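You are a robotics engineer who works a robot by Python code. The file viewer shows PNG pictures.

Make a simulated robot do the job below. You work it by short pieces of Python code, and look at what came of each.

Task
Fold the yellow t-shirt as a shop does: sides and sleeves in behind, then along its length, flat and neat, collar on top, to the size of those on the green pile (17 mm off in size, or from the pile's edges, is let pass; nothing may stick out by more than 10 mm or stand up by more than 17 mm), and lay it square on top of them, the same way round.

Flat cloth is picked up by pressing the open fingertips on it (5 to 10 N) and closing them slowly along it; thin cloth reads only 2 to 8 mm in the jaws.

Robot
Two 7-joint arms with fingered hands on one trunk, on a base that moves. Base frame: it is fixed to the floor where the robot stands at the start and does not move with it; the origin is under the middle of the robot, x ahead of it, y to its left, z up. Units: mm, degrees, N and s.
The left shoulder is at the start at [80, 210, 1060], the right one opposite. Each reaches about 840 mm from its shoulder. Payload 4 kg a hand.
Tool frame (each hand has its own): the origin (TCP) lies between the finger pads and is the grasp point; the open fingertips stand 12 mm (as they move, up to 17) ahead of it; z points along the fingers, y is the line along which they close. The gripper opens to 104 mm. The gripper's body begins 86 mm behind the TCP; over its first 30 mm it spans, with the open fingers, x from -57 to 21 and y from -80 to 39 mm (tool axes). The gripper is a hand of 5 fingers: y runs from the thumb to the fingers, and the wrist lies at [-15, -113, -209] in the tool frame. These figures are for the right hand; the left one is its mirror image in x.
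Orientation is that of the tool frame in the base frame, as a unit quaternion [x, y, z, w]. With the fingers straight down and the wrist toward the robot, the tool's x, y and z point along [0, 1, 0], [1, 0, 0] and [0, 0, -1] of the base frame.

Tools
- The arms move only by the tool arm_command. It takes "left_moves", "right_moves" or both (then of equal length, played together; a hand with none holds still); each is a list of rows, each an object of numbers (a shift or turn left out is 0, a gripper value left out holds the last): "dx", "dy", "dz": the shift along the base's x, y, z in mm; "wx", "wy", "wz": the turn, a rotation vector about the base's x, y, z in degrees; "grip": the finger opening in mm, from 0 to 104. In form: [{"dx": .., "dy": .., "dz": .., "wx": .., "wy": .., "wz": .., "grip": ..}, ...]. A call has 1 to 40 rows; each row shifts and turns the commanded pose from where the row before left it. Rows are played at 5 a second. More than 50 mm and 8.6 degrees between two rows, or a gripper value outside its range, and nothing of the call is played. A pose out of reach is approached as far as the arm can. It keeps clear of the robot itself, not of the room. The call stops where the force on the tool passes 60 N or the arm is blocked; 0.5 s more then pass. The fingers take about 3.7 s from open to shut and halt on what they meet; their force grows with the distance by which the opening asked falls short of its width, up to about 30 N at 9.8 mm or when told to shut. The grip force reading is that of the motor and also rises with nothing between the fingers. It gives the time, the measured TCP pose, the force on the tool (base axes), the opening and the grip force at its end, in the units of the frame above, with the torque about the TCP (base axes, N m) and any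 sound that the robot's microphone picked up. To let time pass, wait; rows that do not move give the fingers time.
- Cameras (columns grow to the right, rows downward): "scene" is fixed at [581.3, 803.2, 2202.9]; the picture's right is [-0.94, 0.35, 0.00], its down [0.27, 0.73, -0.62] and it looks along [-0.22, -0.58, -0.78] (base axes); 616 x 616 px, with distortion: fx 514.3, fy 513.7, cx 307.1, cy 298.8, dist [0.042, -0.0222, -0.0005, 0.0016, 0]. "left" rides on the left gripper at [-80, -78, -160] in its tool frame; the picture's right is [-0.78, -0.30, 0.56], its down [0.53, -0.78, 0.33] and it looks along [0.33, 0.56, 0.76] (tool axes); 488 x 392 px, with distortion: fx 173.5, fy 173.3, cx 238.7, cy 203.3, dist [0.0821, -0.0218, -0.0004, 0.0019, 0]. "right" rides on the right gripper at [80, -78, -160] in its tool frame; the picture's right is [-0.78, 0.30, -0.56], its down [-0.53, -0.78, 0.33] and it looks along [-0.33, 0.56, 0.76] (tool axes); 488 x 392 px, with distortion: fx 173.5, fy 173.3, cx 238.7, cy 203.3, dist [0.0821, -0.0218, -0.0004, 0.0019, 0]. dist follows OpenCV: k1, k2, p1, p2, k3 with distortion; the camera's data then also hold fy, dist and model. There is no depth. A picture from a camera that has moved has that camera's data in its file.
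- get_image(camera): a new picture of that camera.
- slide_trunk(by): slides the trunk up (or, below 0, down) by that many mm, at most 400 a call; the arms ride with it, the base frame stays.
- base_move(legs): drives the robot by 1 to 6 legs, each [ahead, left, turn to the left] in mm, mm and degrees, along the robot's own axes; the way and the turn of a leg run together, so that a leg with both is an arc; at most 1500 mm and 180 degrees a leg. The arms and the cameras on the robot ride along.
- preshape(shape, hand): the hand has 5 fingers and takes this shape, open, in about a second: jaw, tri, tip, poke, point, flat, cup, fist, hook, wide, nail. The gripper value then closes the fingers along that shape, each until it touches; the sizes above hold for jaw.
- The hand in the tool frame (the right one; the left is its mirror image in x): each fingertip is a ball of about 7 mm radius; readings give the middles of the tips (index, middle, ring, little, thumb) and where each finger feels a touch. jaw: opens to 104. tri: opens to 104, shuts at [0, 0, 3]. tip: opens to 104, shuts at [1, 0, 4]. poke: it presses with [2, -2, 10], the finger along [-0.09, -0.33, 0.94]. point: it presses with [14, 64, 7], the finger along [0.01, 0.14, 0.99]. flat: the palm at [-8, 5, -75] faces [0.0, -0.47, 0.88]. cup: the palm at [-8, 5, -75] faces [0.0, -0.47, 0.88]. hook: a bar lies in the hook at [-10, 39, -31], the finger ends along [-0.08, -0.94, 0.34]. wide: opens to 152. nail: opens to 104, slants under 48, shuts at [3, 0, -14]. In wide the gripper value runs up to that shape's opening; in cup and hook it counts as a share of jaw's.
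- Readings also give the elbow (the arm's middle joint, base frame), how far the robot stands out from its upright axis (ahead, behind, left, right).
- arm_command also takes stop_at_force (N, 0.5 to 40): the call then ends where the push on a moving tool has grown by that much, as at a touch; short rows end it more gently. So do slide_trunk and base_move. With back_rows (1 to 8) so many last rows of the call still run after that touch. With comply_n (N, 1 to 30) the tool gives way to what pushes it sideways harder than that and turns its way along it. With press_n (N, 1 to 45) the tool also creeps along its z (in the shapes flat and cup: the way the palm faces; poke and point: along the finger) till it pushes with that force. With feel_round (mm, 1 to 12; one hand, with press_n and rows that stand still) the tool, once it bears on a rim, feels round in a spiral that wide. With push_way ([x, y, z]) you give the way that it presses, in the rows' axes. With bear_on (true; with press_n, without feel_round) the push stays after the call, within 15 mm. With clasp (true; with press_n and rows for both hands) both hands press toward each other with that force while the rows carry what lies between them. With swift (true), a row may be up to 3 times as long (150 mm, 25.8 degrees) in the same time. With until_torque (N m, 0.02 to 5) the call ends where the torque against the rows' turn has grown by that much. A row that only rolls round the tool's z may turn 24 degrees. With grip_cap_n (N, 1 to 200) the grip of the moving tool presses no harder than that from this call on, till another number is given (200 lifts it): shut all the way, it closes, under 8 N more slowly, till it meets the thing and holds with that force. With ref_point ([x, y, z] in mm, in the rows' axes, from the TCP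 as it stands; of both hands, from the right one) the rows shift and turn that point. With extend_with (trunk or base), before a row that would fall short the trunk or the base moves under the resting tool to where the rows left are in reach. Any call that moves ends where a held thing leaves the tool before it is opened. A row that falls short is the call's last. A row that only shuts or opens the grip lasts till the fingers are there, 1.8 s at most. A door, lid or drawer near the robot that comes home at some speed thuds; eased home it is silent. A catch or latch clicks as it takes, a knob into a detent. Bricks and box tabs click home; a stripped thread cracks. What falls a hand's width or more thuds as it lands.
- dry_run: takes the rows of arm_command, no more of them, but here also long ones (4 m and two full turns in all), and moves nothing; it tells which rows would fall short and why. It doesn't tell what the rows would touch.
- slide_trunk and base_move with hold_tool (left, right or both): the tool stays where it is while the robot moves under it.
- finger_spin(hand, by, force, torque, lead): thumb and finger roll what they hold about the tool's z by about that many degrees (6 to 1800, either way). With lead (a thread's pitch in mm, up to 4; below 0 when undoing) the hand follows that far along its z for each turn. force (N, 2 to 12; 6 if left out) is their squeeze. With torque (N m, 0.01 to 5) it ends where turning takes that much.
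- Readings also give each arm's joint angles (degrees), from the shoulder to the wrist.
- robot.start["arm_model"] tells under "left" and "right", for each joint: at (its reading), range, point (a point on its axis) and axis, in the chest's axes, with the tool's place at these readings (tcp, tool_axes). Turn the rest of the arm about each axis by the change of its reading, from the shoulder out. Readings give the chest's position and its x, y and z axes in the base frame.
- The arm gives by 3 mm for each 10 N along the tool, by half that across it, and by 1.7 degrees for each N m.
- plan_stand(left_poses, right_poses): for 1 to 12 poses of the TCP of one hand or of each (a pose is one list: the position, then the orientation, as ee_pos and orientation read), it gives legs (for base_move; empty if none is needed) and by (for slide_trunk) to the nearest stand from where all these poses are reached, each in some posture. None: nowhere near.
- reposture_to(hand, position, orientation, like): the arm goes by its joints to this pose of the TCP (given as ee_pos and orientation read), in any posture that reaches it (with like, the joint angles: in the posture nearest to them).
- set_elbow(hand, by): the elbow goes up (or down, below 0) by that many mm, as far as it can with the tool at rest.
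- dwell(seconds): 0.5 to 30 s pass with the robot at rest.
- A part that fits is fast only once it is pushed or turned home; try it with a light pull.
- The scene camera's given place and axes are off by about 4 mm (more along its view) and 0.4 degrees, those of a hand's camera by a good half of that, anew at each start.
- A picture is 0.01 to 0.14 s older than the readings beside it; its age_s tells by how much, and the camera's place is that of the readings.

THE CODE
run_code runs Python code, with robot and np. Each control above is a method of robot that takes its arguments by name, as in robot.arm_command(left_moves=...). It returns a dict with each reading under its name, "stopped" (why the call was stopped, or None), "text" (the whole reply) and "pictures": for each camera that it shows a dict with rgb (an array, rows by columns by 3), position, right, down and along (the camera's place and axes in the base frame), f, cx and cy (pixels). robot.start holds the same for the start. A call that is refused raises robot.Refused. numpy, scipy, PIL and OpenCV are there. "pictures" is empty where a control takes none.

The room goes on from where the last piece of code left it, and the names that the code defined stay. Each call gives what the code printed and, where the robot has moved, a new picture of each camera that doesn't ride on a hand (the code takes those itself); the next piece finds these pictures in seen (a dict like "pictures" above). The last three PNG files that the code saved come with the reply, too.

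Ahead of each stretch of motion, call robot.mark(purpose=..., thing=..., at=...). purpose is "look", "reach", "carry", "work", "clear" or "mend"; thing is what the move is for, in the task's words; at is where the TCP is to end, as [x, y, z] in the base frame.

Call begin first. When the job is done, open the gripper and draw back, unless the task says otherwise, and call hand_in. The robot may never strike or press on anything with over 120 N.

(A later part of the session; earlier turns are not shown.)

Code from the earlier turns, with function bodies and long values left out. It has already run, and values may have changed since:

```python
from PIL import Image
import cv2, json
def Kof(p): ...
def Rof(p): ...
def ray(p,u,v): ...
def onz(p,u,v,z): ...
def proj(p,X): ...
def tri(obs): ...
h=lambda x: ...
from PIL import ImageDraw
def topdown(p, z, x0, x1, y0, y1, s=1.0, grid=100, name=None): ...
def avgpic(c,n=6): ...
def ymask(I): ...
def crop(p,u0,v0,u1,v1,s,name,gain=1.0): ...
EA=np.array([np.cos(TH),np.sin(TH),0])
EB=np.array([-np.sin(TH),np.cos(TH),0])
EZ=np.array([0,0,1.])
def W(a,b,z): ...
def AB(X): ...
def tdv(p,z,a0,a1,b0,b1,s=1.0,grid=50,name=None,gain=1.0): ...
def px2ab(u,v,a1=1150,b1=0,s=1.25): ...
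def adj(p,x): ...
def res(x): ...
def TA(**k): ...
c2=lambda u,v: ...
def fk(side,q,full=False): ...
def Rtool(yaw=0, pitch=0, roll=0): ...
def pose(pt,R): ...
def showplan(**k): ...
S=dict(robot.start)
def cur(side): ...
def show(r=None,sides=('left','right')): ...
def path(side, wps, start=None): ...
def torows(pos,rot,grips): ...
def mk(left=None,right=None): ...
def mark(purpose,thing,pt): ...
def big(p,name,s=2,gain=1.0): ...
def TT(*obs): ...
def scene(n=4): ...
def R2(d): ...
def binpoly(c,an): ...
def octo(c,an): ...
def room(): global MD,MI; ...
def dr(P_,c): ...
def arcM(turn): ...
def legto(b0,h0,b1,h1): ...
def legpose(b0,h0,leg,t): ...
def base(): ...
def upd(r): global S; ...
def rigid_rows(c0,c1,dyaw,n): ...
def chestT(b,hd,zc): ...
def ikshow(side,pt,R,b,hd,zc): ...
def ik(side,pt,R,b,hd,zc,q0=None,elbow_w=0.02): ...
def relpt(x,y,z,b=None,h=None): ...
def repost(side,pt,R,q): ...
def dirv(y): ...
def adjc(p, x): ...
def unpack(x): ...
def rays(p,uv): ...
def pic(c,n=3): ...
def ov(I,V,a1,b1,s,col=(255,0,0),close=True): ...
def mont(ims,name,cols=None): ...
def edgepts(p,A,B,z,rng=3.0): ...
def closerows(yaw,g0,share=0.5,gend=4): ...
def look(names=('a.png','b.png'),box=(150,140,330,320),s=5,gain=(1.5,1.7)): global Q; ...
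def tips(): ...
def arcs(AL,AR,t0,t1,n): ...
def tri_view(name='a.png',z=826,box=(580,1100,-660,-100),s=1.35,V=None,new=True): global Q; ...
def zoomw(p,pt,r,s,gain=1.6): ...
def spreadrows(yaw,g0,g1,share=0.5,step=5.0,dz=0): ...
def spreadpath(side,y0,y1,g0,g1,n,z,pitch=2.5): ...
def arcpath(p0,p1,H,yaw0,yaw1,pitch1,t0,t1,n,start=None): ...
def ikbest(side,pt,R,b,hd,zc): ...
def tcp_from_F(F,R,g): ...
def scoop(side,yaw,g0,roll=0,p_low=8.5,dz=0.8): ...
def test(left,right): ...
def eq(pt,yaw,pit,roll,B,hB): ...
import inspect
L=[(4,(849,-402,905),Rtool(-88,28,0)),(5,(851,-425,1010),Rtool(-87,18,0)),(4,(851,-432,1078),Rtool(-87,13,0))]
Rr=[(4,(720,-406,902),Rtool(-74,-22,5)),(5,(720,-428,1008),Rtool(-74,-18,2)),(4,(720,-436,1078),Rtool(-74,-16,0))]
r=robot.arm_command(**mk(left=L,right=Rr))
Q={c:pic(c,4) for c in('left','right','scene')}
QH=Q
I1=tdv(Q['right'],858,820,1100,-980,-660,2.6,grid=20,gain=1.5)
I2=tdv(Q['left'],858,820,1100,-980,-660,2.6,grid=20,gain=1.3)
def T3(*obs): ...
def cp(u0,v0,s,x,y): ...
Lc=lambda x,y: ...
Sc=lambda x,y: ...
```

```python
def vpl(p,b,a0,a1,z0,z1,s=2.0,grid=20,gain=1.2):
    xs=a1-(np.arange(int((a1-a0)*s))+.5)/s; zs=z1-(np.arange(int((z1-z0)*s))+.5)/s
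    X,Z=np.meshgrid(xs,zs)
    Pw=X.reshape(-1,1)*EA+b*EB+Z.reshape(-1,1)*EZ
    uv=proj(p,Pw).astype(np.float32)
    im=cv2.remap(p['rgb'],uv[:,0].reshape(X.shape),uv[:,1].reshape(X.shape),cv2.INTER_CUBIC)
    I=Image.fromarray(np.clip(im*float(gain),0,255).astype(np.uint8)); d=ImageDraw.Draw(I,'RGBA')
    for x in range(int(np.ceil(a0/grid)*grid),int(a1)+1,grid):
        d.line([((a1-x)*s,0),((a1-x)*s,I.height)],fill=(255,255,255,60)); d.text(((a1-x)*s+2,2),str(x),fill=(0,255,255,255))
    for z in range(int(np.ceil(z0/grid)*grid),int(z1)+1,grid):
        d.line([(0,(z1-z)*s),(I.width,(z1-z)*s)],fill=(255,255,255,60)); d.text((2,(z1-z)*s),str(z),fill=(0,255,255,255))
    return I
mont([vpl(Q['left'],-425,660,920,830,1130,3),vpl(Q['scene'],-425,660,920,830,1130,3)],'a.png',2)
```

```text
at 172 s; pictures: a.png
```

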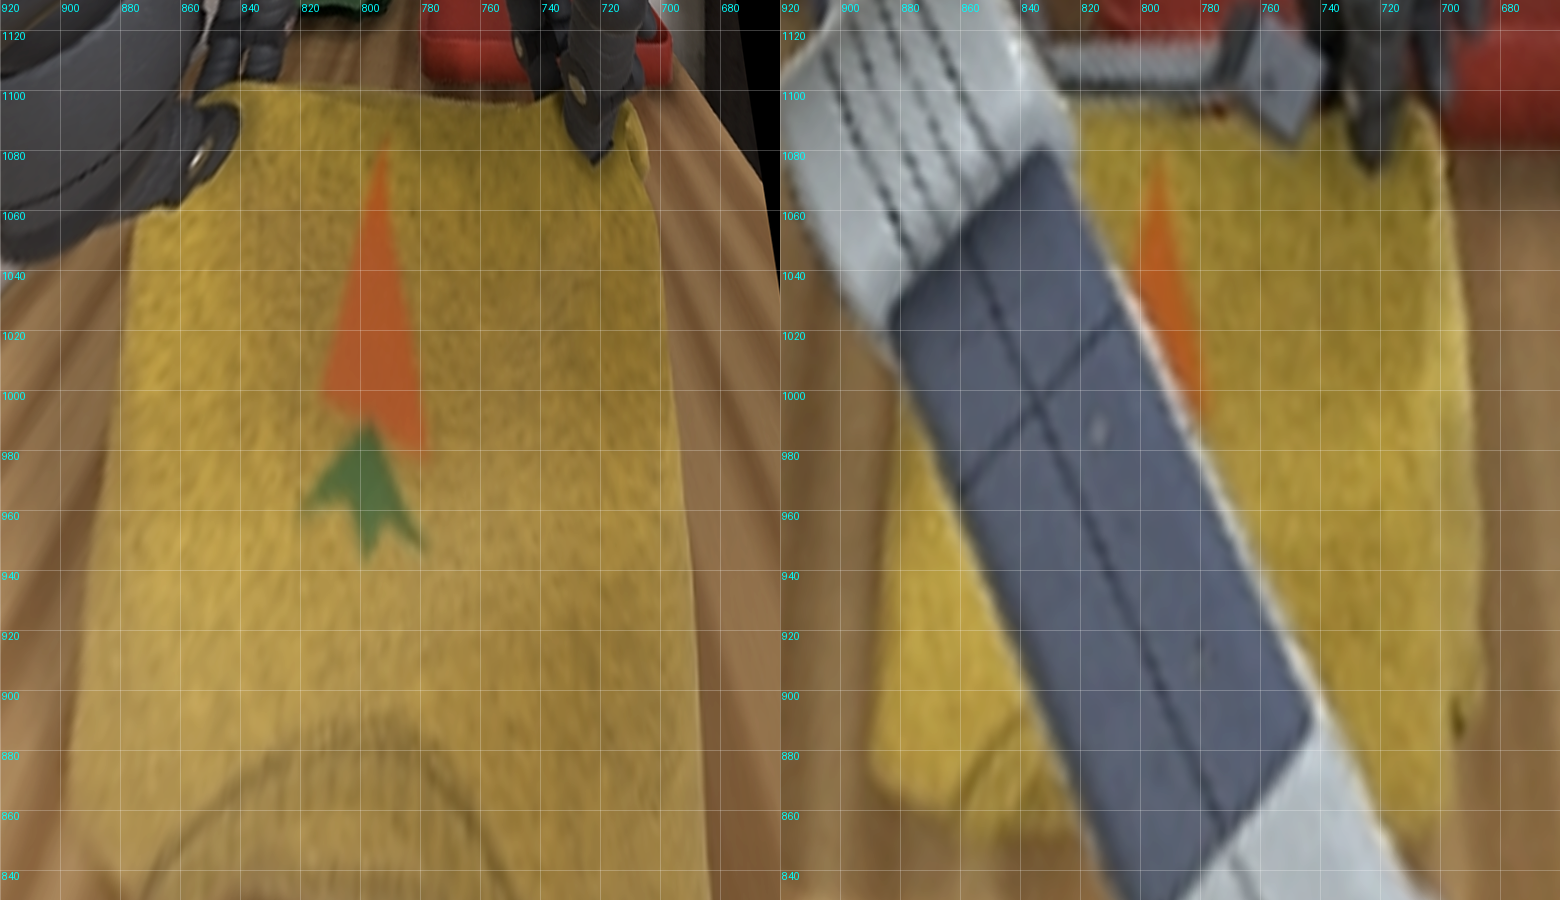

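```python
def plan(B,hB,LL,RR,ride=None):
    b0,h0=base(); B=np.array(B,float)
    d=(B-b0) if ride is None else np.array(ride,float)
    pl=cur('left')[0]+[*d,0]; pr=cur('right')[0]+[*d,0]
    L=[];Rr=[]
    for u in (0.33,0.66,1):
        Bu=b0+d+(B-b0-d)*u; hu=h0+(hB-h0)*u
        L.append((3,*eq(pl,-87,13,0,Bu,hu))); Rr.append((3,*eq(pr,-74,-16,0,Bu,hu)))
    for (n,p,y,pi,ro_) in LL: L.append((n,*eq(p,y,pi,ro_,B,hB)))
    for (n,p,y,pi,ro_) in RR: Rr.append((n,*eq(p,y,pi,ro_,B,hB)))
    print(B,hB,'hands',pl.round(),pr.round()); test(L,Rr)
LL=[(3,(1015,-650,1075),-87,13,0),(5,(1024,-790,1010),-87,10,0),(6,(1031,-920,880),-87,8,0)]
RR=[(3,(884,-655,1075),-74,-16,0),(5,(893,-795,1010),-74,-18,0),(6,(900,-925,880),-74,-20,0)]
for B,hB in (((440,-492),-45),((436,-500),-45),((436,-500),-52),((440,-492),-38)):
    plan(B,hB,LL,RR)
room()
for c,h_,col in ((base()[0],-0.4,'gray'),((400,-380),0,'green'),((438,-495),0,'blue'),((438,-495),-22,'red')): dr(octo(c,h_),col)
MI.save('a.png')
```

```text
[ 440. -492.] -45 hands [ 957. -606. 1078.] [ 826. -609. 1078.]
left_moves 23 max step 56.4 5.1
right_moves 23 max step 42.9 5.1
left hand would fall short: row 8 (row 8: the arm would meet the other arm; short by 42.0 mm and 4.0 degrees; another posture of the arm reaches the last pose; with extend_with the robot looks for a place from which the rows are in reach)

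[ 436. -500.] -45 hands [ 953. -614. 1078.] [ 822. -617. 1078.]
left_moves 23 max step 55.4 5.1
right_moves 23 max step 41.9 5.1
left hand would fall short: row 8 (row 8: the arm would meet the other arm; short by 39.0 mm and 4.0 degrees; another posture of the arm reaches the last pose; with extend_with the robot looks for a place from which the rows are in reach)

[ 436. -500.] -52 hands [ 953. -614. 1078.] [ 822. -617. 1078.]
left_moves 23 max step 63.9 5.8
right_moves 23 max step 48.2 5.8
left hand would fall short: row 9, 10 (row 9: the arm would meet the other arm; short by 24.0 mm and 4.0 degrees; another posture of the arm reaches the last pose; with extend_with the robot looks for a place from which the rows are in reach)
right hand would fall short: row 9 (row 9: the arm would meet the other arm; short by 29.0 mm and 6.0 degrees; another posture of the arm reaches the last pose; with extend_with the robot looks for a place from which the rows are in reach)

[ 440. -492.] -38 hands [ 957. -606. 1078.] [ 826. -609. 1078.]
left_moves 23 max step 48.4 4.3
right_moves 23 max step 36.9 4.3
left hand would fall short: row 10 (row 10: the arm would meet the other arm; short by 8.0 mm and 0.0 degrees; another posture of the arm reaches the last pose; with extend_with the robot looks for a place from which the rows are in reach)
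at 172 s; pictures: scene, a.png
```

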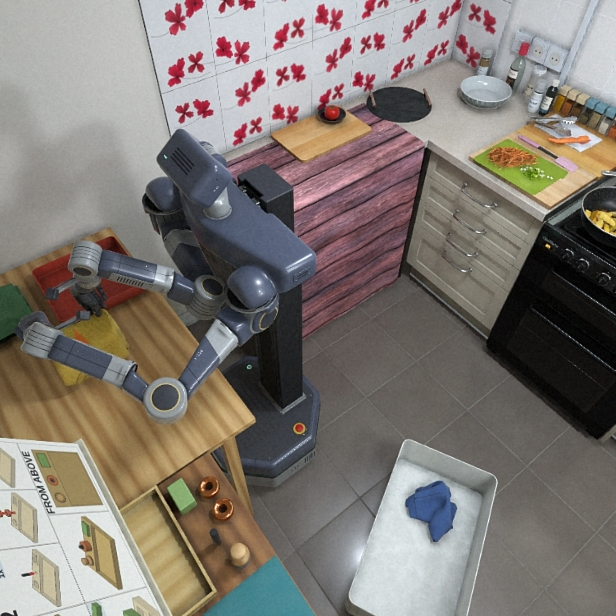

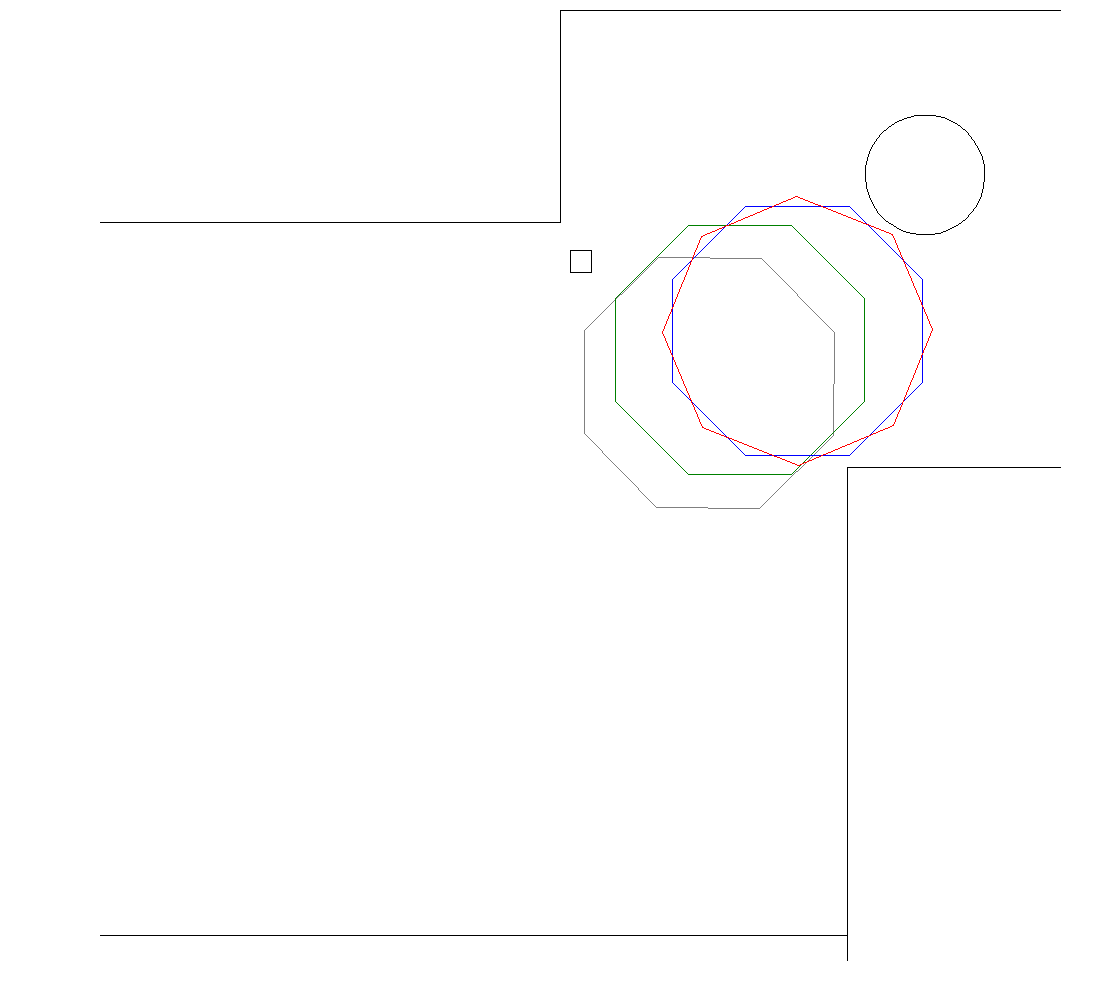

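```python
def plan(B,hB,LL,RR,ride=None,n=6):
    b0,h0=base(); B=np.array(B,float)
    d=(B-b0) if ride is None else np.array(ride,float)
    pl=cur('left')[0]+[*d,0]; pr=cur('right')[0]+[*d,0]
    L=[];Rr=[]
    for u in (0.33,0.66,1):
        Bu=b0+d+(B-b0-d)*u; hu=h0+(hB-h0)*u
        L.append((n,*eq(pl,-87,13,0,Bu,hu))); Rr.append((n,*eq(pr,-74,-16,0,Bu,hu)))
    for (n,p,y,pi,ro_) in LL: L.append((n,*eq(p,y,pi,ro_,B,hB)))
    for (n,p,y,pi,ro_) in RR: Rr.append((n,*eq(p,y,pi,ro_,B,hB)))
    print(B,hB,'hands',pl.round(),pr.round()); test(L,Rr)
LL=[(5,(1015,-650,1075),-87,13,0),(8,(1024,-790,1010),-87,10,0),(9,(1031,-920,880),-87,8,0)]
RR=[(5,(884,-655,1075),-74,-16,0),(8,(893,-795,1010),-74,-18,0),(9,(900,-925,880),-74,-20,0)]
for B,hB in (((438,-495),-45),((438,-495),-38),((438,-495),-30),((438,-495),-22),((438,-495),-12)):
    plan(B,hB,LL,RR)
```

```text
[ 438. -495.] -45 hands [ 955. -609. 1078.] [ 824. -612. 1078.]
left_moves 40 max step 29.3 2.5
right_moves 40 max step 22.7 2.5
left hand would fall short: row 15 (row 15: the arm would meet the other arm; short by 13.0 mm and 1.0 degrees; another posture of the arm reaches the last pose; with extend_with the robot looks for a place from which the rows are in reach)

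[ 438. -495.] -38 hands [ 955. -609. 1078.] [ 824. -612. 1078.]
left_moves 40 max step 25.3 2.1
right_moves 40 max step 23.2 2.1
every row is in reach

[ 438. -495.] -30 hands [ 955. -609. 1078.] [ 824. -612. 1078.]
left_moves 40 max step 23.2 1.7
right_moves 40 max step 23.1 1.7
left hand would fall short: row 40 (row 40: joint 4 at its end (1 is at the shoulder); short by 21.0 mm and 0.0 degrees; the last pose is in reach with the trunk moved by -100.0 mm; with extend_with the robot looks for a place from which the rows are in reach)

[ 438. -495.] -22 hands [ 955. -609. 1078.] [ 824. -612. 1078.]
left_moves 40 max step 23.0 1.2
right_moves 40 max step 22.9 1.2
left hand would fall short: row 37, 38, 39, 40 (row 37: joint 4 at its end (1 is at the shoulder); short by 8.0 mm and 0.0 degrees; no clear posture reaches the last pose from here; it does with the base 100.0 mm ahead and 0.0 to the left; with extend_with the robot looks for a place from which the rows are in reach)

[ 438. -495.] -12 hands [ 955. -609. 1078.] [ 824. -612. 1078.]
left_moves 40 max step 22.7 0.7
right_moves 40 max step 22.6 0.7
left hand would fall short: row 34, 35, 36, 37, 38, 39, 40 (row 34: joint 4 at its end (1 is at the shoulder); short by 14.0 mm and 0.0 degrees; no clear posture reaches the last pose from here; it does with the base 141.0 mm ahead and -141.0 to the left; with extend_with the robot looks for a place from which the rows are in reach)
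at 172 s; pictures: scene
```

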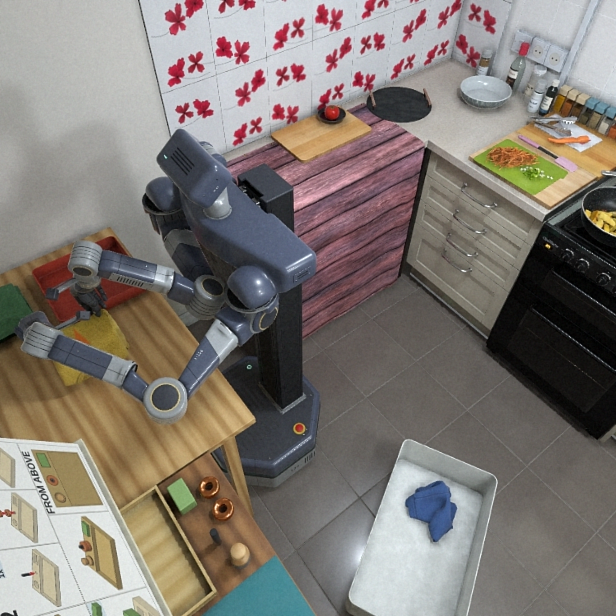

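```python
b0,h0=base()
legs=[legto(b0,h0,(405,-400),h0),legto(np.array([405.,-400]),h0,(438,-493),h0)]
print(legs)
mark('carry','yellow t-shirt',(890,-608,1078))
r=robot.base_move(legs=legs); show(r,('left','right')); print(r['text'][:200])
look(box=None)
```

```text
[[71.5, -81.3, 0.0], [33.6, -92.8, 0.0]]
stopped: None t 174.8
left tcp [ 953.1 -607.3 1077.8] z_ax [ 0.01 -0.23 -0.97] y_ax [ 0.04 -0.97  0.23] F [-0.2 -1.2 -1.2] open 6.8 gf 14.3 elbow [ 809. -201. 1171.] q [12.2, 85.5, -71.1, 69.4, 105.9, -63.1, -35.0]
right tcp [ 821.6 -609.9 1076.9] z_ax [-0.08  0.27 -0.96] y_ax [ 0.26 -0.92 -0.28] F [ 1.1 -2.5  0.3] open 7.2 gf 14.1 elbow [ 582. -410. 1160.] q [-74.6, 84.1, 60.0, 107.2, -107.3, -104.2, 36.4]
base [ 442. -495.] -0.7 chest z 1200.6
time: 174.8
left_ee_pos: [1092.1, -290.7, 1077.8]
left_orientation: [0.978, 0.174, 0.021, 0.114]
left_wrist_force: [0.2, -1.2, -1.2]
left_moment: [0.22, -0.19, -0.19]
left_opening: 6.8
left_finger_for
at 175 s; pictures: scene, a.png, b.png
```

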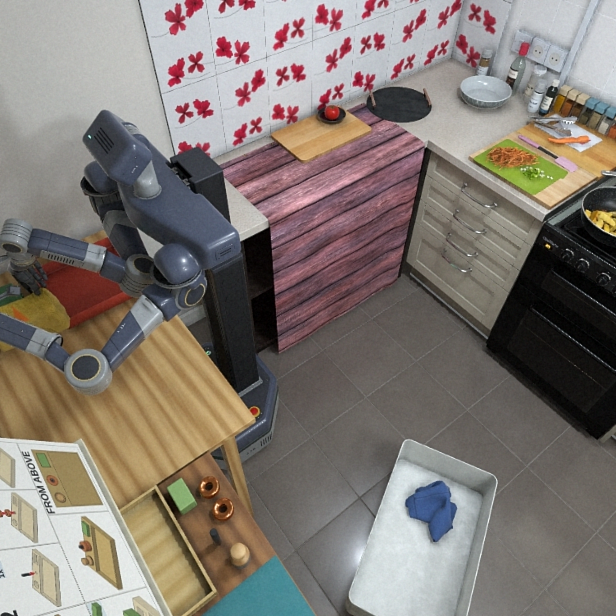

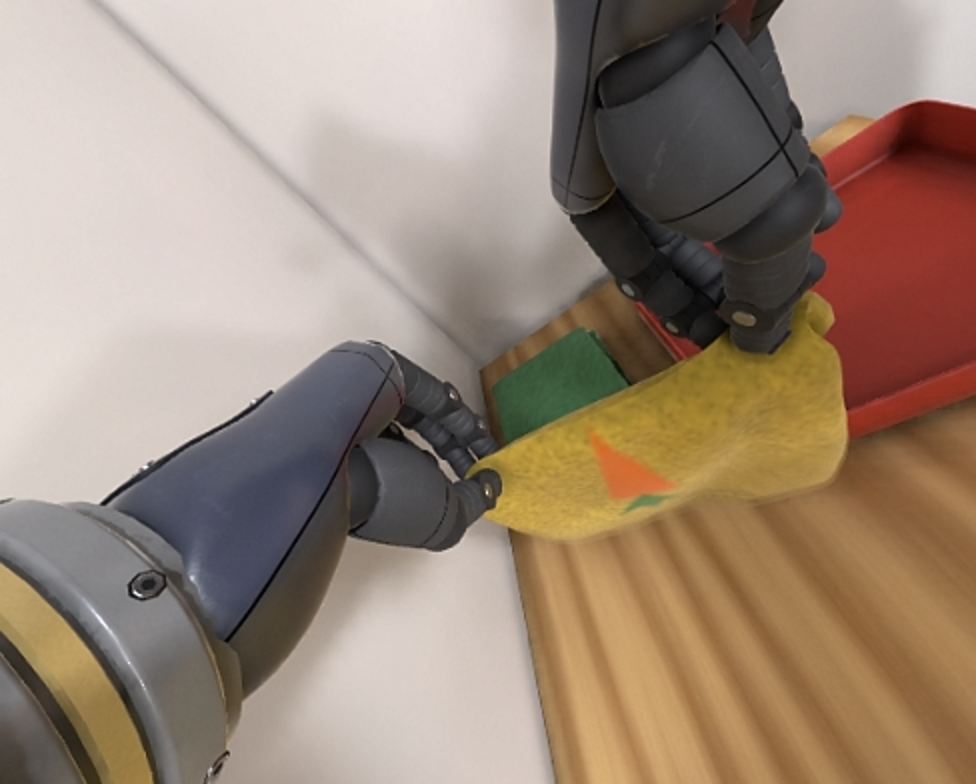

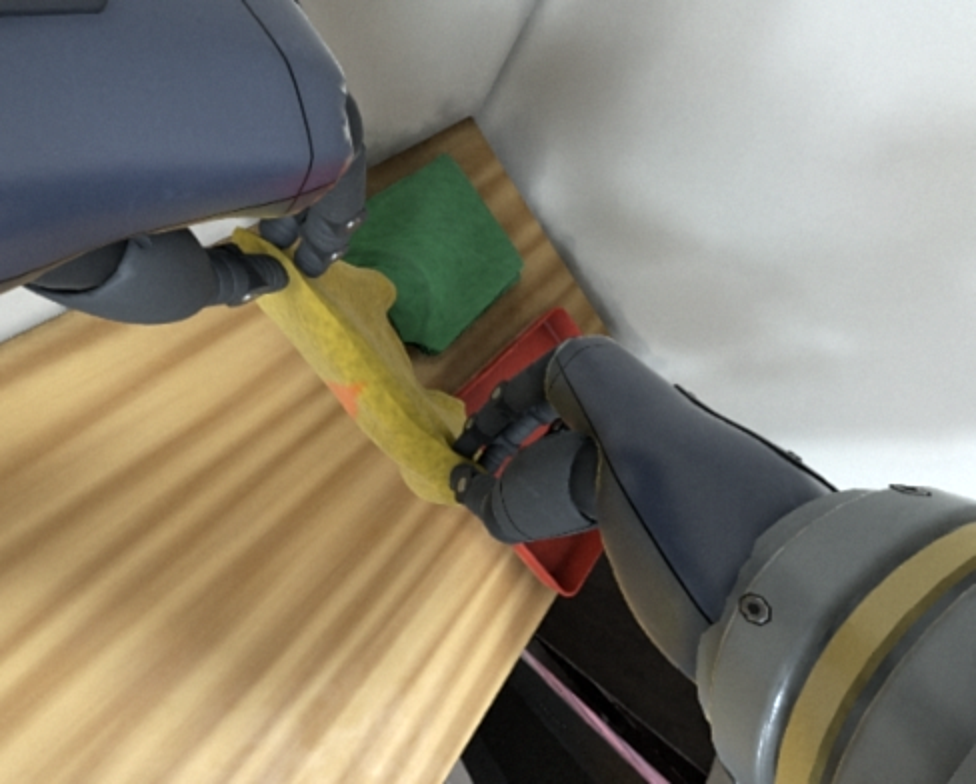

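```python
r=robot.dwell(seconds=0.5); show(r,('left','right'))
look(box=None)
```

```text
stopped: None t 178.6
left tcp [ 953.4 -606.7 1077.8] z_ax [ 0.01 -0.23 -0.97] y_ax [ 0.05 -0.97  0.23] F [ 0.1 -1.5 -1.8] open 6.8 gf 13.8 elbow [ 809. -201. 1171.] q [12.3, 85.5, -71.1, 69.3, 105.9, -63.1, -35.1]
right tcp [ 821.7 -609.4 1076.9] z_ax [-0.08  0.27 -0.96] y_ax [ 0.26 -0.92 -0.28] F [ 1.1 -2.2  0.6] open 7.2 gf 14.0 elbow [ 582. -410. 1160.] q [-74.6, 84.1, 60.0, 107.2, -107.3, -104.2, 36.4]
base [ 442. -495.] -0.7 chest z 1200.6
at 179 s; pictures: scene, a.png, b.png
```

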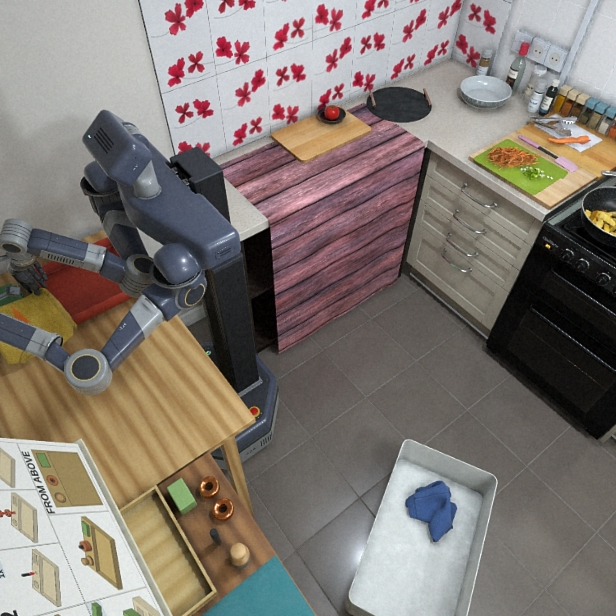

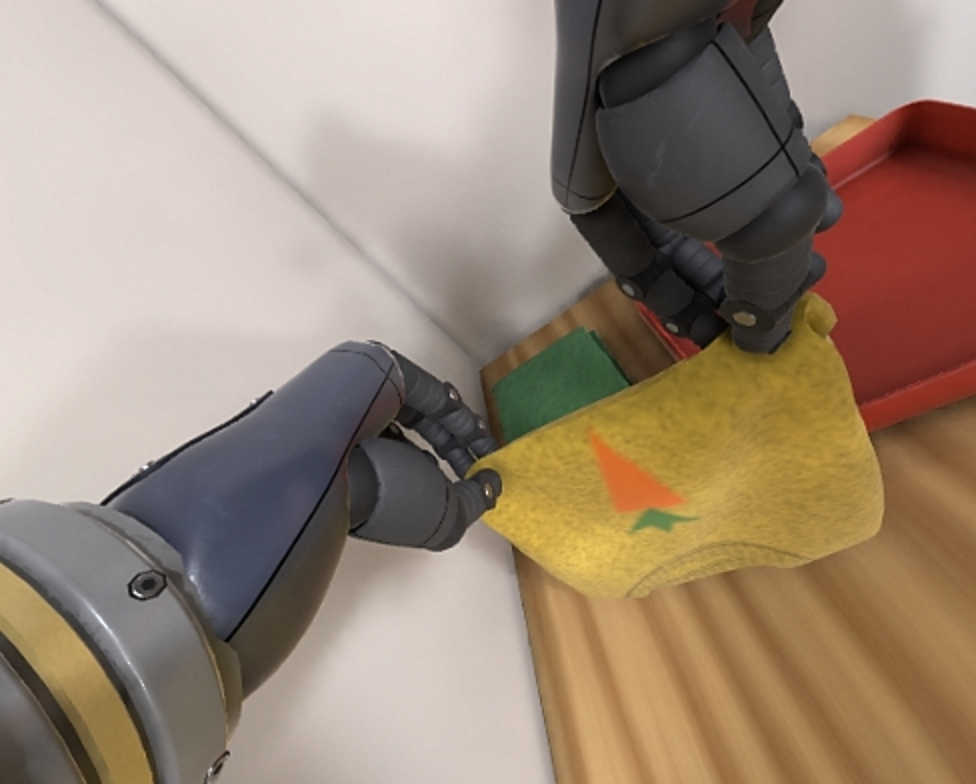

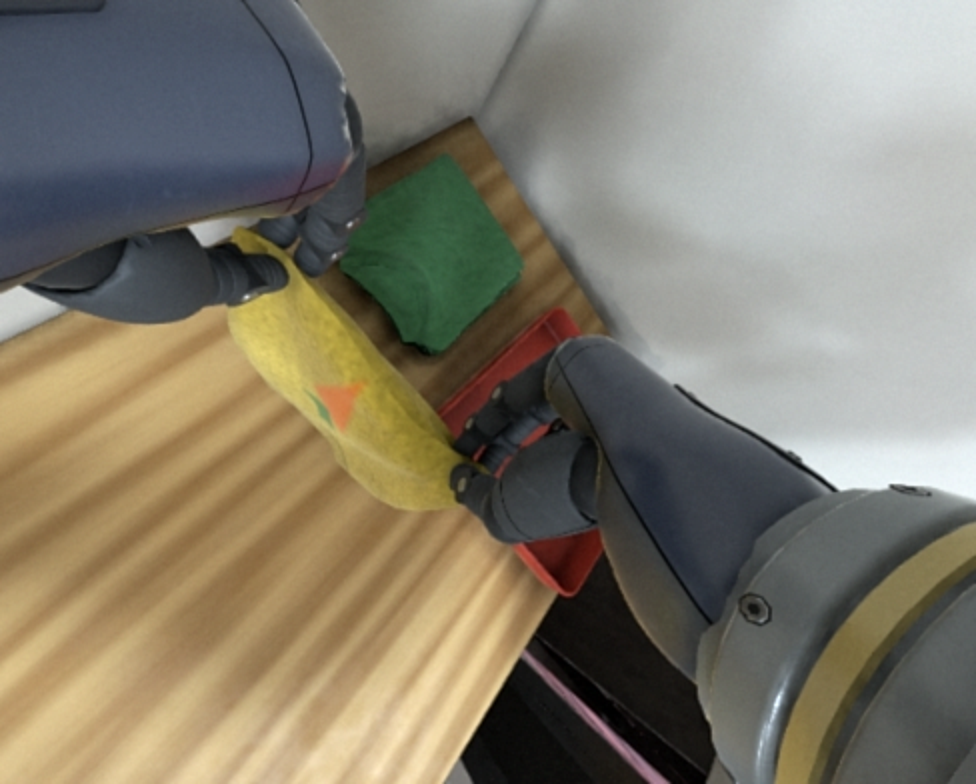

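```python
Q={c:pic(c,4) for c in('left','right','scene')}
QH2=Q
I1=tdv(Q['right'],858,820,1100,-980,-660,2.6,grid=20,gain=1.6)
I2=tdv(Q['left'],858,820,1100,-980,-660,2.6,grid=20,gain=1.4)
mont([I1,I2],'a.png',2)
print(S['robot x, y, heading'],AB(np.array(S['chest position'])),S['stands out'])
for c in Q: print(c,np.round(AB(np.array(Q[c]['position'])),0))
```

```text
[570.9, -338.5, 16.9] [ 442.36917871 -489.26110588 1200.6       ] [580.0, 270.0, 370.0, 290.0]
left [ 869. -503. 1215.]
right [ 887. -564. 1253.]
scene [ 797.  592. 2208.]
at 179 s; pictures: a.png
```

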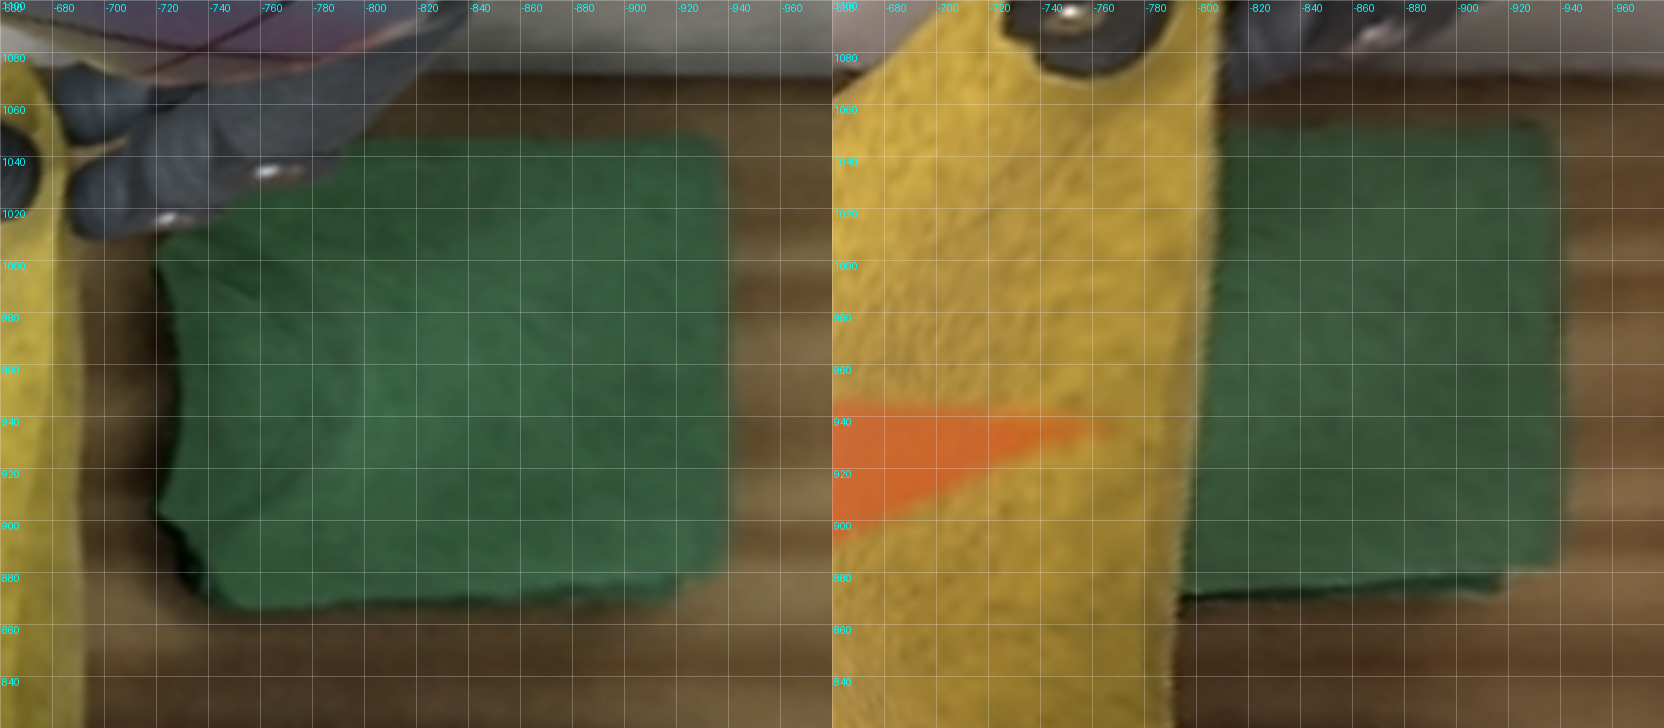

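```python
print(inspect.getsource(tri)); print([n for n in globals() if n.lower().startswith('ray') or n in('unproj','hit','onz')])
big(QH2['left'],'a.png',3,1.0); big(QH2['right'],'b.png',3,1.2)
```

```text
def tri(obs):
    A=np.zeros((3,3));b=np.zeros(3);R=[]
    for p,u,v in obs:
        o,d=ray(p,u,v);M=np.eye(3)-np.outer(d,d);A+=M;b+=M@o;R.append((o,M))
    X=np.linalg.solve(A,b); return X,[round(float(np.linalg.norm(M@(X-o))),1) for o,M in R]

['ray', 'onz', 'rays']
at 179 s; pictures: a.png, b.png
```

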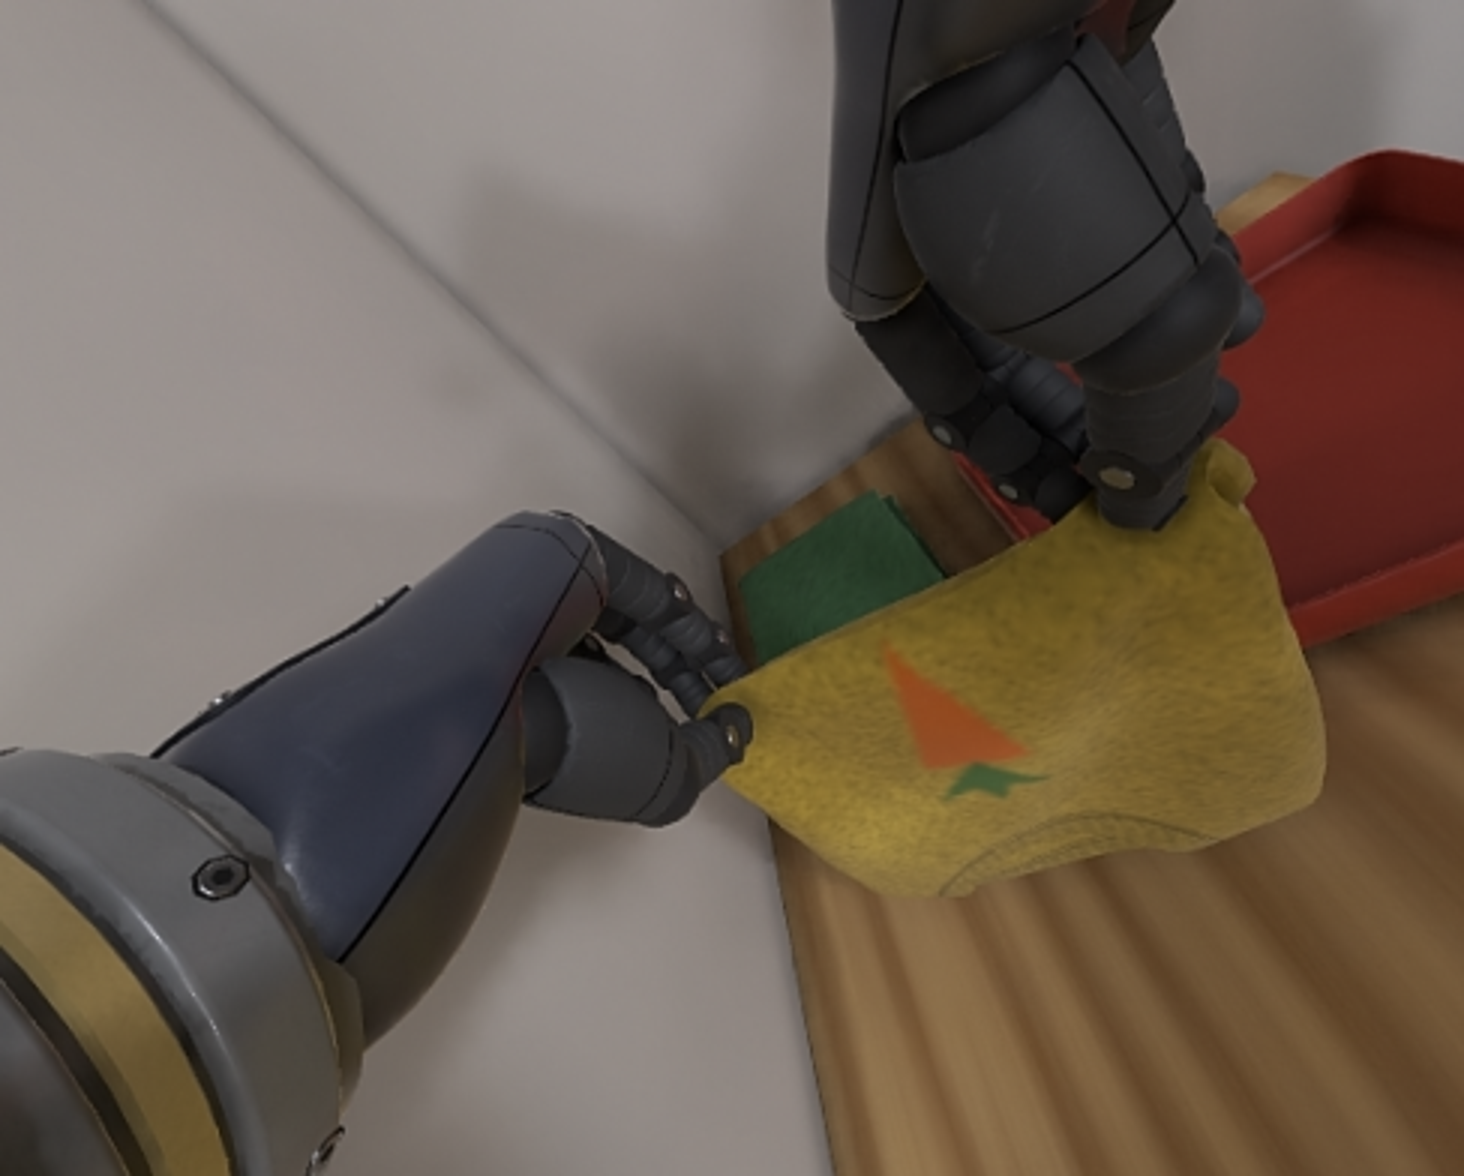

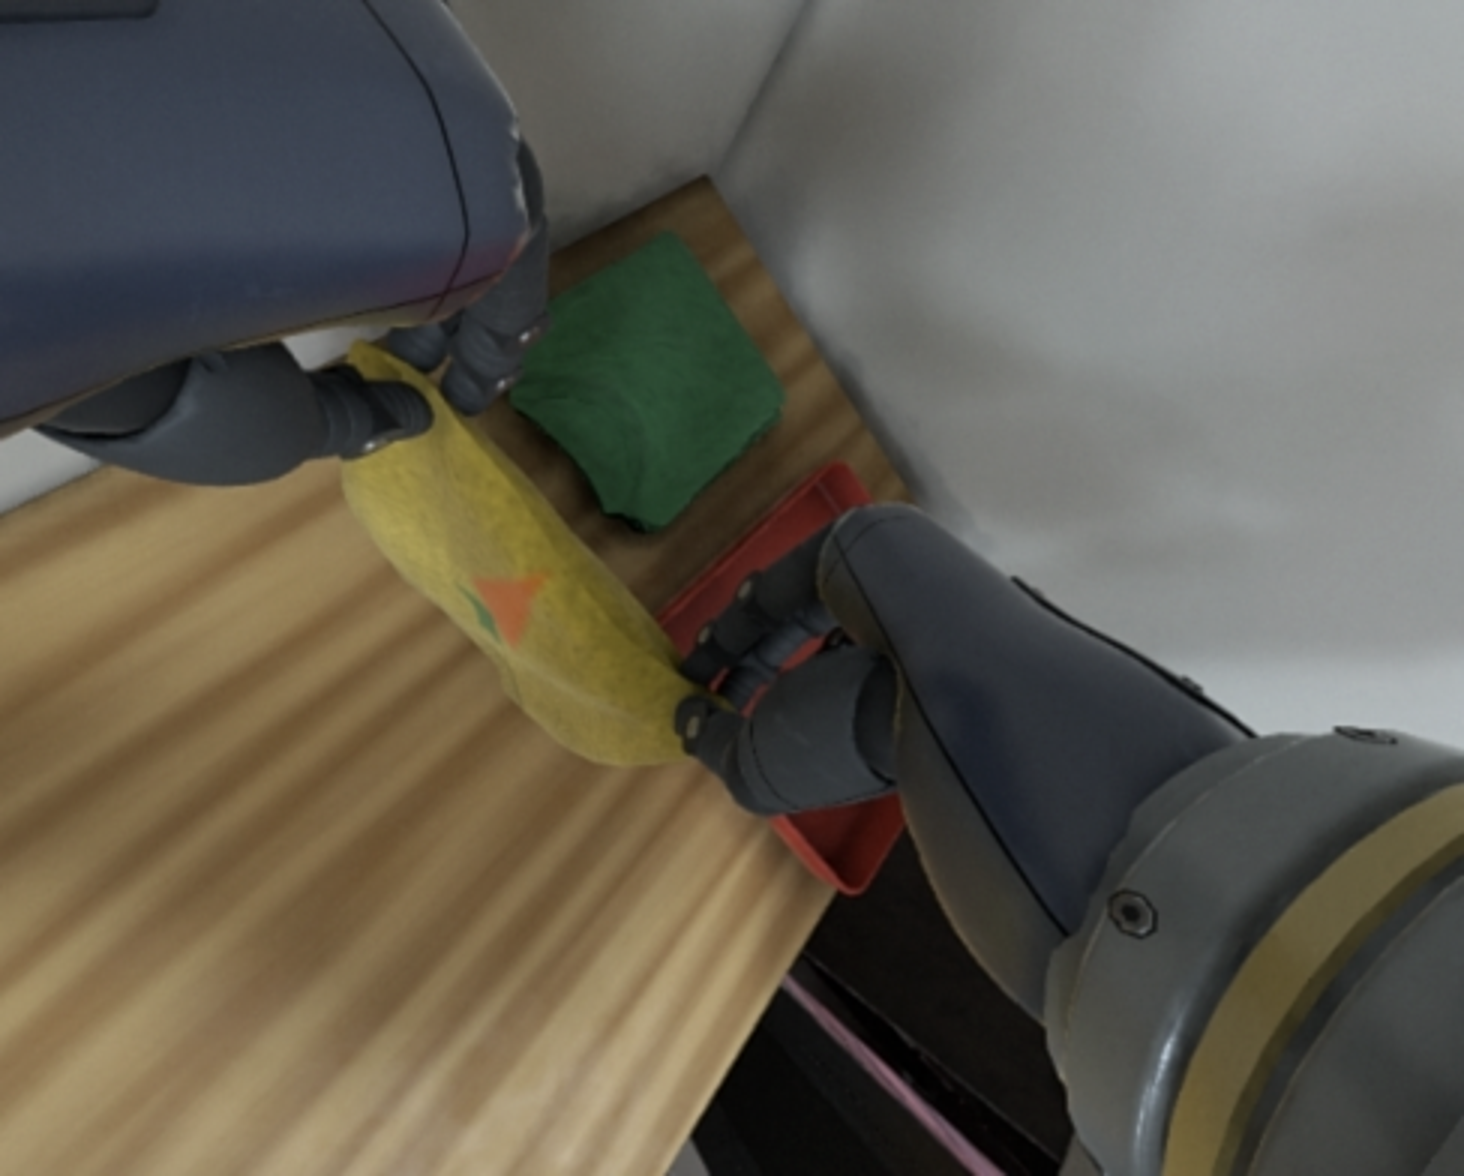

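```python
def bearing(p,u,v):
    o,d=ray(p,u,v); o=AB(o); d=AB(d); return o[:2],d[:2]/np.linalg.norm(d[:2])
obs=[]
for p,pts,s in ((QH2['left'],[(150,5),(400,245),(600,437)],3),(QH2['right'],[(808,3),(765,90),(730,152)],3),(QH['left'],[(28,0),(200,147),(350,265)],2)):
    for x,y in pts:
        o,d=bearing(p,(x+.5)/s-.5,(y+.5)/s-.5); obs.append((o,d)); print(o.round(),round(np.degrees(np.arctan2(d[1],d[0])),2),'a at b=-1045:',round(o[0]+d[0]/d[1]*(-1045-o[1])),'b at a=1095',round(o[1]+d[1]/d[0]*(1095-o[0])))
A=sum(np.eye(2)-np.outer(d,d) for o,d in obs); bb=sum((np.eye(2)-np.outer(d,d))@o for o,d in obs); print(np.linalg.solve(A,bb))
print(AB(onz(QH2['right'],708/3-.33,176/3-.33,822)),AB(onz(QH2['left'],722/3-.33,556/3-.33,822)))
```

```text
[ 869. -503.] -68.46 a at b=-1045: 1083 b at a=1095 -1077
[ 869. -503.] -68.35 a at b=-1045: 1084 b at a=1095 -1074
[ 869. -503.] -68.26 a at b=-1045: 1085 b at a=1095 -1071
[ 887. -564.] -68.62 a at b=-1045: 1076 b at a=1095 -1094
[ 887. -564.] -68.84 a at b=-1045: 1074 b at a=1095 -1100
[ 887. -564.] -68.66 a at b=-1045: 1075 b at a=1095 -1095
[ 766. -329.] -64.29 a at b=-1045: 1111 b at a=1095 -1011
[ 766. -329.] -64.49 a at b=-1045: 1108 b at a=1095 -1017
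[ 766. -329.] -65.92 a at b=-1045: 1087 b at a=1095 -1064
[ 948.18531524 -713.60397896]
[ 1083.22539729 -1044.69884217   822.        ] [ 1086.13866611 -1038.62433176   822.        ]
at 179 s; pictures: none, as the robot has not moved
```

```python
LL=[(5,(1012,-650,1075),-87,13,10),(8,(1020,-790,1010),-87,8,11),(9,(1026,-925,880),-87,0,12)]
RR=[(5,(881,-655,1075),-74,-16,9),(8,(889,-795,1010),-74,-20,10),(9,(895,-929,880),-74,-28,11)]
B=base()[0]
for hB in (-32,-38,-44):
    plan(B,hB,LL,RR)
```

```text
[ 441.82434422 -495.27801168] -32 hands [ 953. -607. 1078.] [ 822. -609. 1077.]
left_moves 40 max step 23.1 2.0
right_moves 40 max step 23.0 1.8
every row is in reach

[ 441.82434422 -495.27801168] -38 hands [ 953. -607. 1078.] [ 822. -609. 1077.]
left_moves 40 max step 25.2 2.1
right_moves 40 max step 23.2 2.1
every row is in reach

[ 441.82434422 -495.27801168] -44 hands [ 953. -607. 1078.] [ 822. -609. 1077.]
left_moves 40 max step 28.5 2.5
right_moves 40 max step 22.8 2.5
every row is in reach
at 179 s; pictures: scene
```

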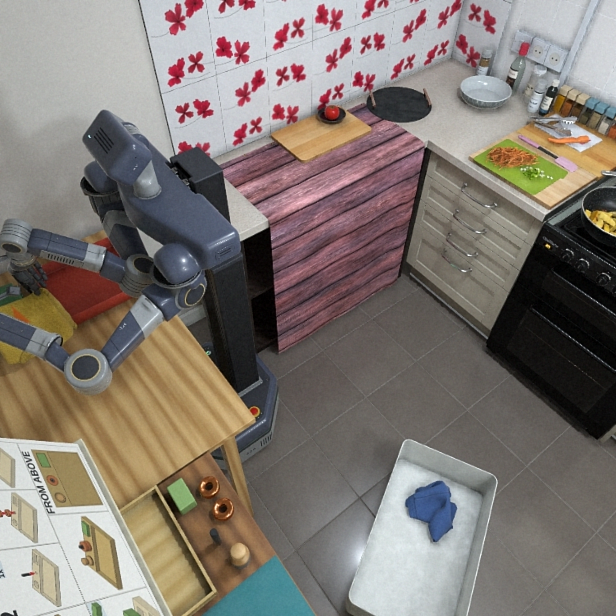

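```python
mark('carry','yellow t-shirt',(888,-608,1078))
r=robot.base_move(legs=[[0,0,-41]],hold_tool='both'); show(r,('left','right')); 
print([l for l in r['text'].split('\n') if 'sound' in l or 'bump' in l or 'short' in l])
look(box=None)
```

```text
stopped: None t 181.2
left tcp [ 953.1 -607.9 1077. ] z_ax [ 0.01 -0.23 -0.97] y_ax [ 0.04 -0.97  0.23] F [ 0.4 -1.1 -0.2] open 6.8 gf 14.2 elbow [ 845. -188. 1160.] q [35.4, 83.4, -71.1, 85.2, 102.6, -62.3, -27.0]
right tcp [ 821.2 -610.2 1076.8] z_ax [-0.08  0.27 -0.96] y_ax [ 0.26 -0.92 -0.28] F [-0.4 -0.9 -0.5] open 7.2 gf 13.6 elbow [ 567. -436. 1159.] q [-81.2, 83.8, 60.2, 94.7, -101.5, -105.4, 42.1]
base [ 436. -491.] -15.1 chest z 1201.1
['cut short: leg 1']
at 181 s; pictures: scene, a.png, b.png
```

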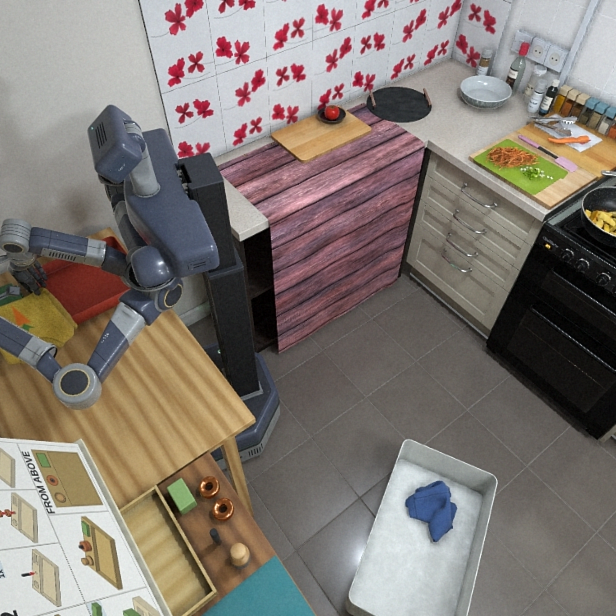

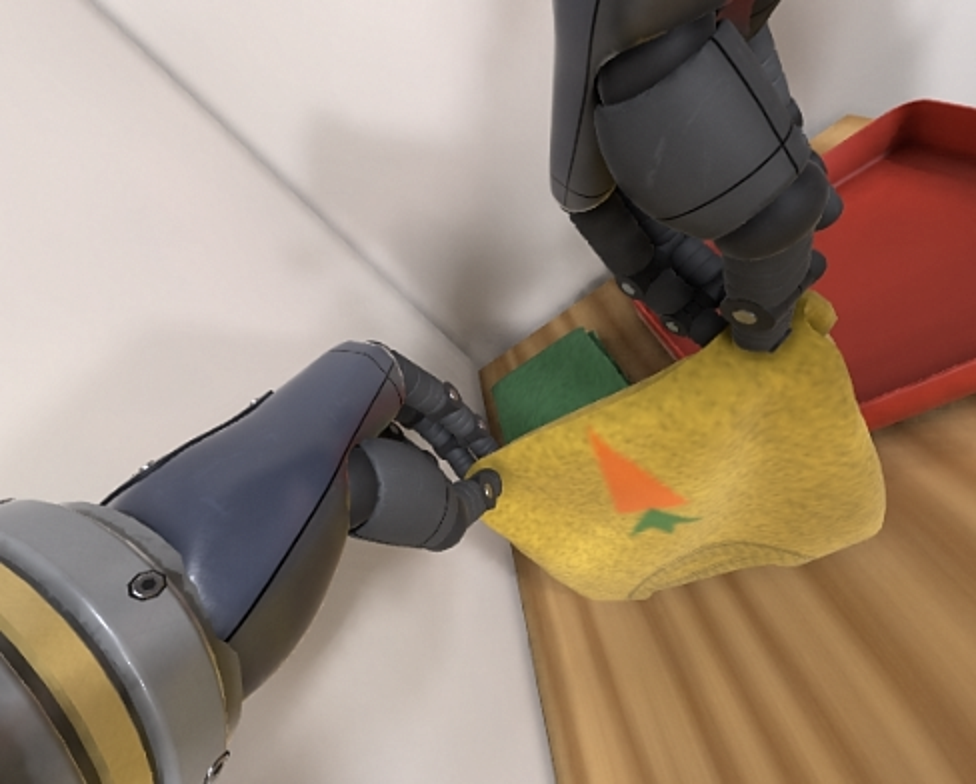

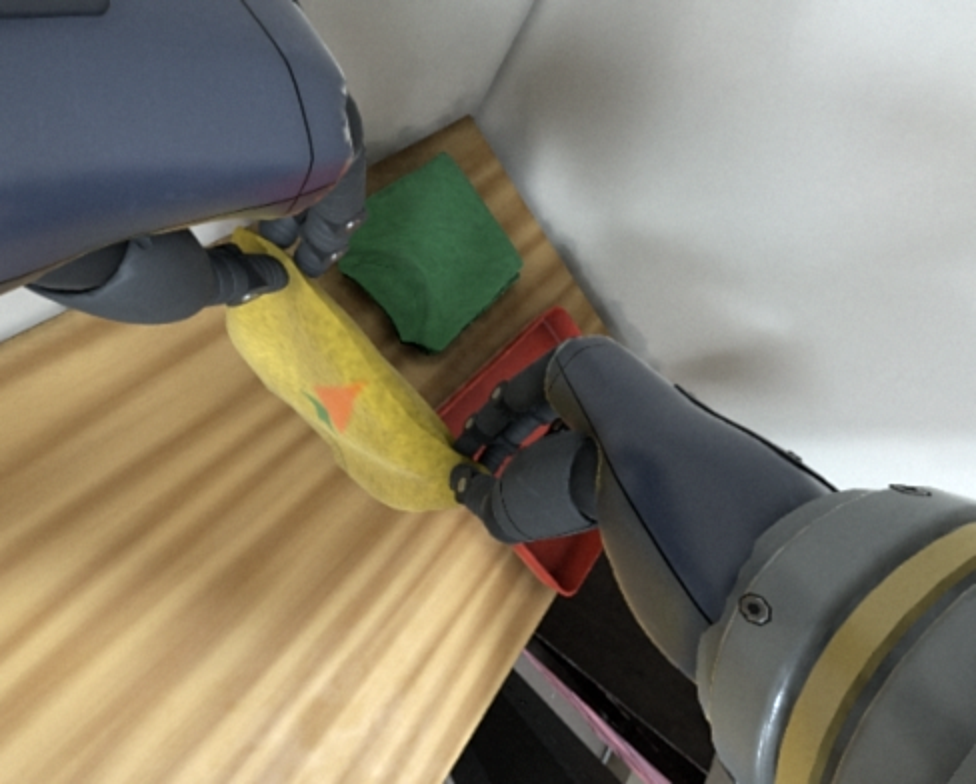

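```python
print(r['text'])
```

```text
time: 181.2
left_ee_pos: [1092.3, -291.3, 1077.0]
left_orientation: [0.978, 0.173, 0.022, 0.113]
left_wrist_force: [0.7, -0.9, -0.2]
left_moment: [0.17, 0.01, -0.14]
left_opening: 6.8
left_finger_force: 14.2
left_shape: jaw
left_fingertips: [[-6.5, 12.5, 3.7], [10.9, 9.9, 3.9], [28.5, 5.6, 0.2], [42.0, 6.6, -11.8], [-0.7, -4.7, 0.4]]
left_joint angles: [35.4, 83.4, -71.1, 85.2, 102.6, -62.3, -27.0]
left_elbow: [862.0, 76.0, 1160.0]
right_ee_pos: [967.3, -333.3, 1076.8]
right_orientation: [0.949, 0.283, -0.042, -0.135]
right_wrist_force: [-0.1, -1.0, -0.5]
right_moment: [0.2, -0.11, 0.15]
right_opening: 7.2
right_finger_force: 13.6
right_shape: jaw
right_fingertips: [[5.8, 10.0, 3.5], [-11.6, 10.6, 3.1], [-27.3, 5.0, 0.4], [-42.1, 8.0, -11.6], [1.4, -5.2, 1.1]]
right_joint angles: [-81.2, 83.8, 60.2, 94.7, -101.5, -105.4, 42.1]
right_elbow: [672.0, -244.0, 1159.0]
trunk travel left (down, up): [-576.0, 264.0]
robot x, y, heading: [564.4, -336.4, 2.5]
stands out: [590.0, 270.0, 470.0, 280.0]
chest position: [569.6, -332.5, 1201.1]
chest axes: [[0.9992, 0.0406, -0.0025], [-0.0406, 0.9992, -0.0013], [0.0024, 0.0014, 1.0]]
cut short: leg 1
at 181 s; pictures: none, as the robot has not moved
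```

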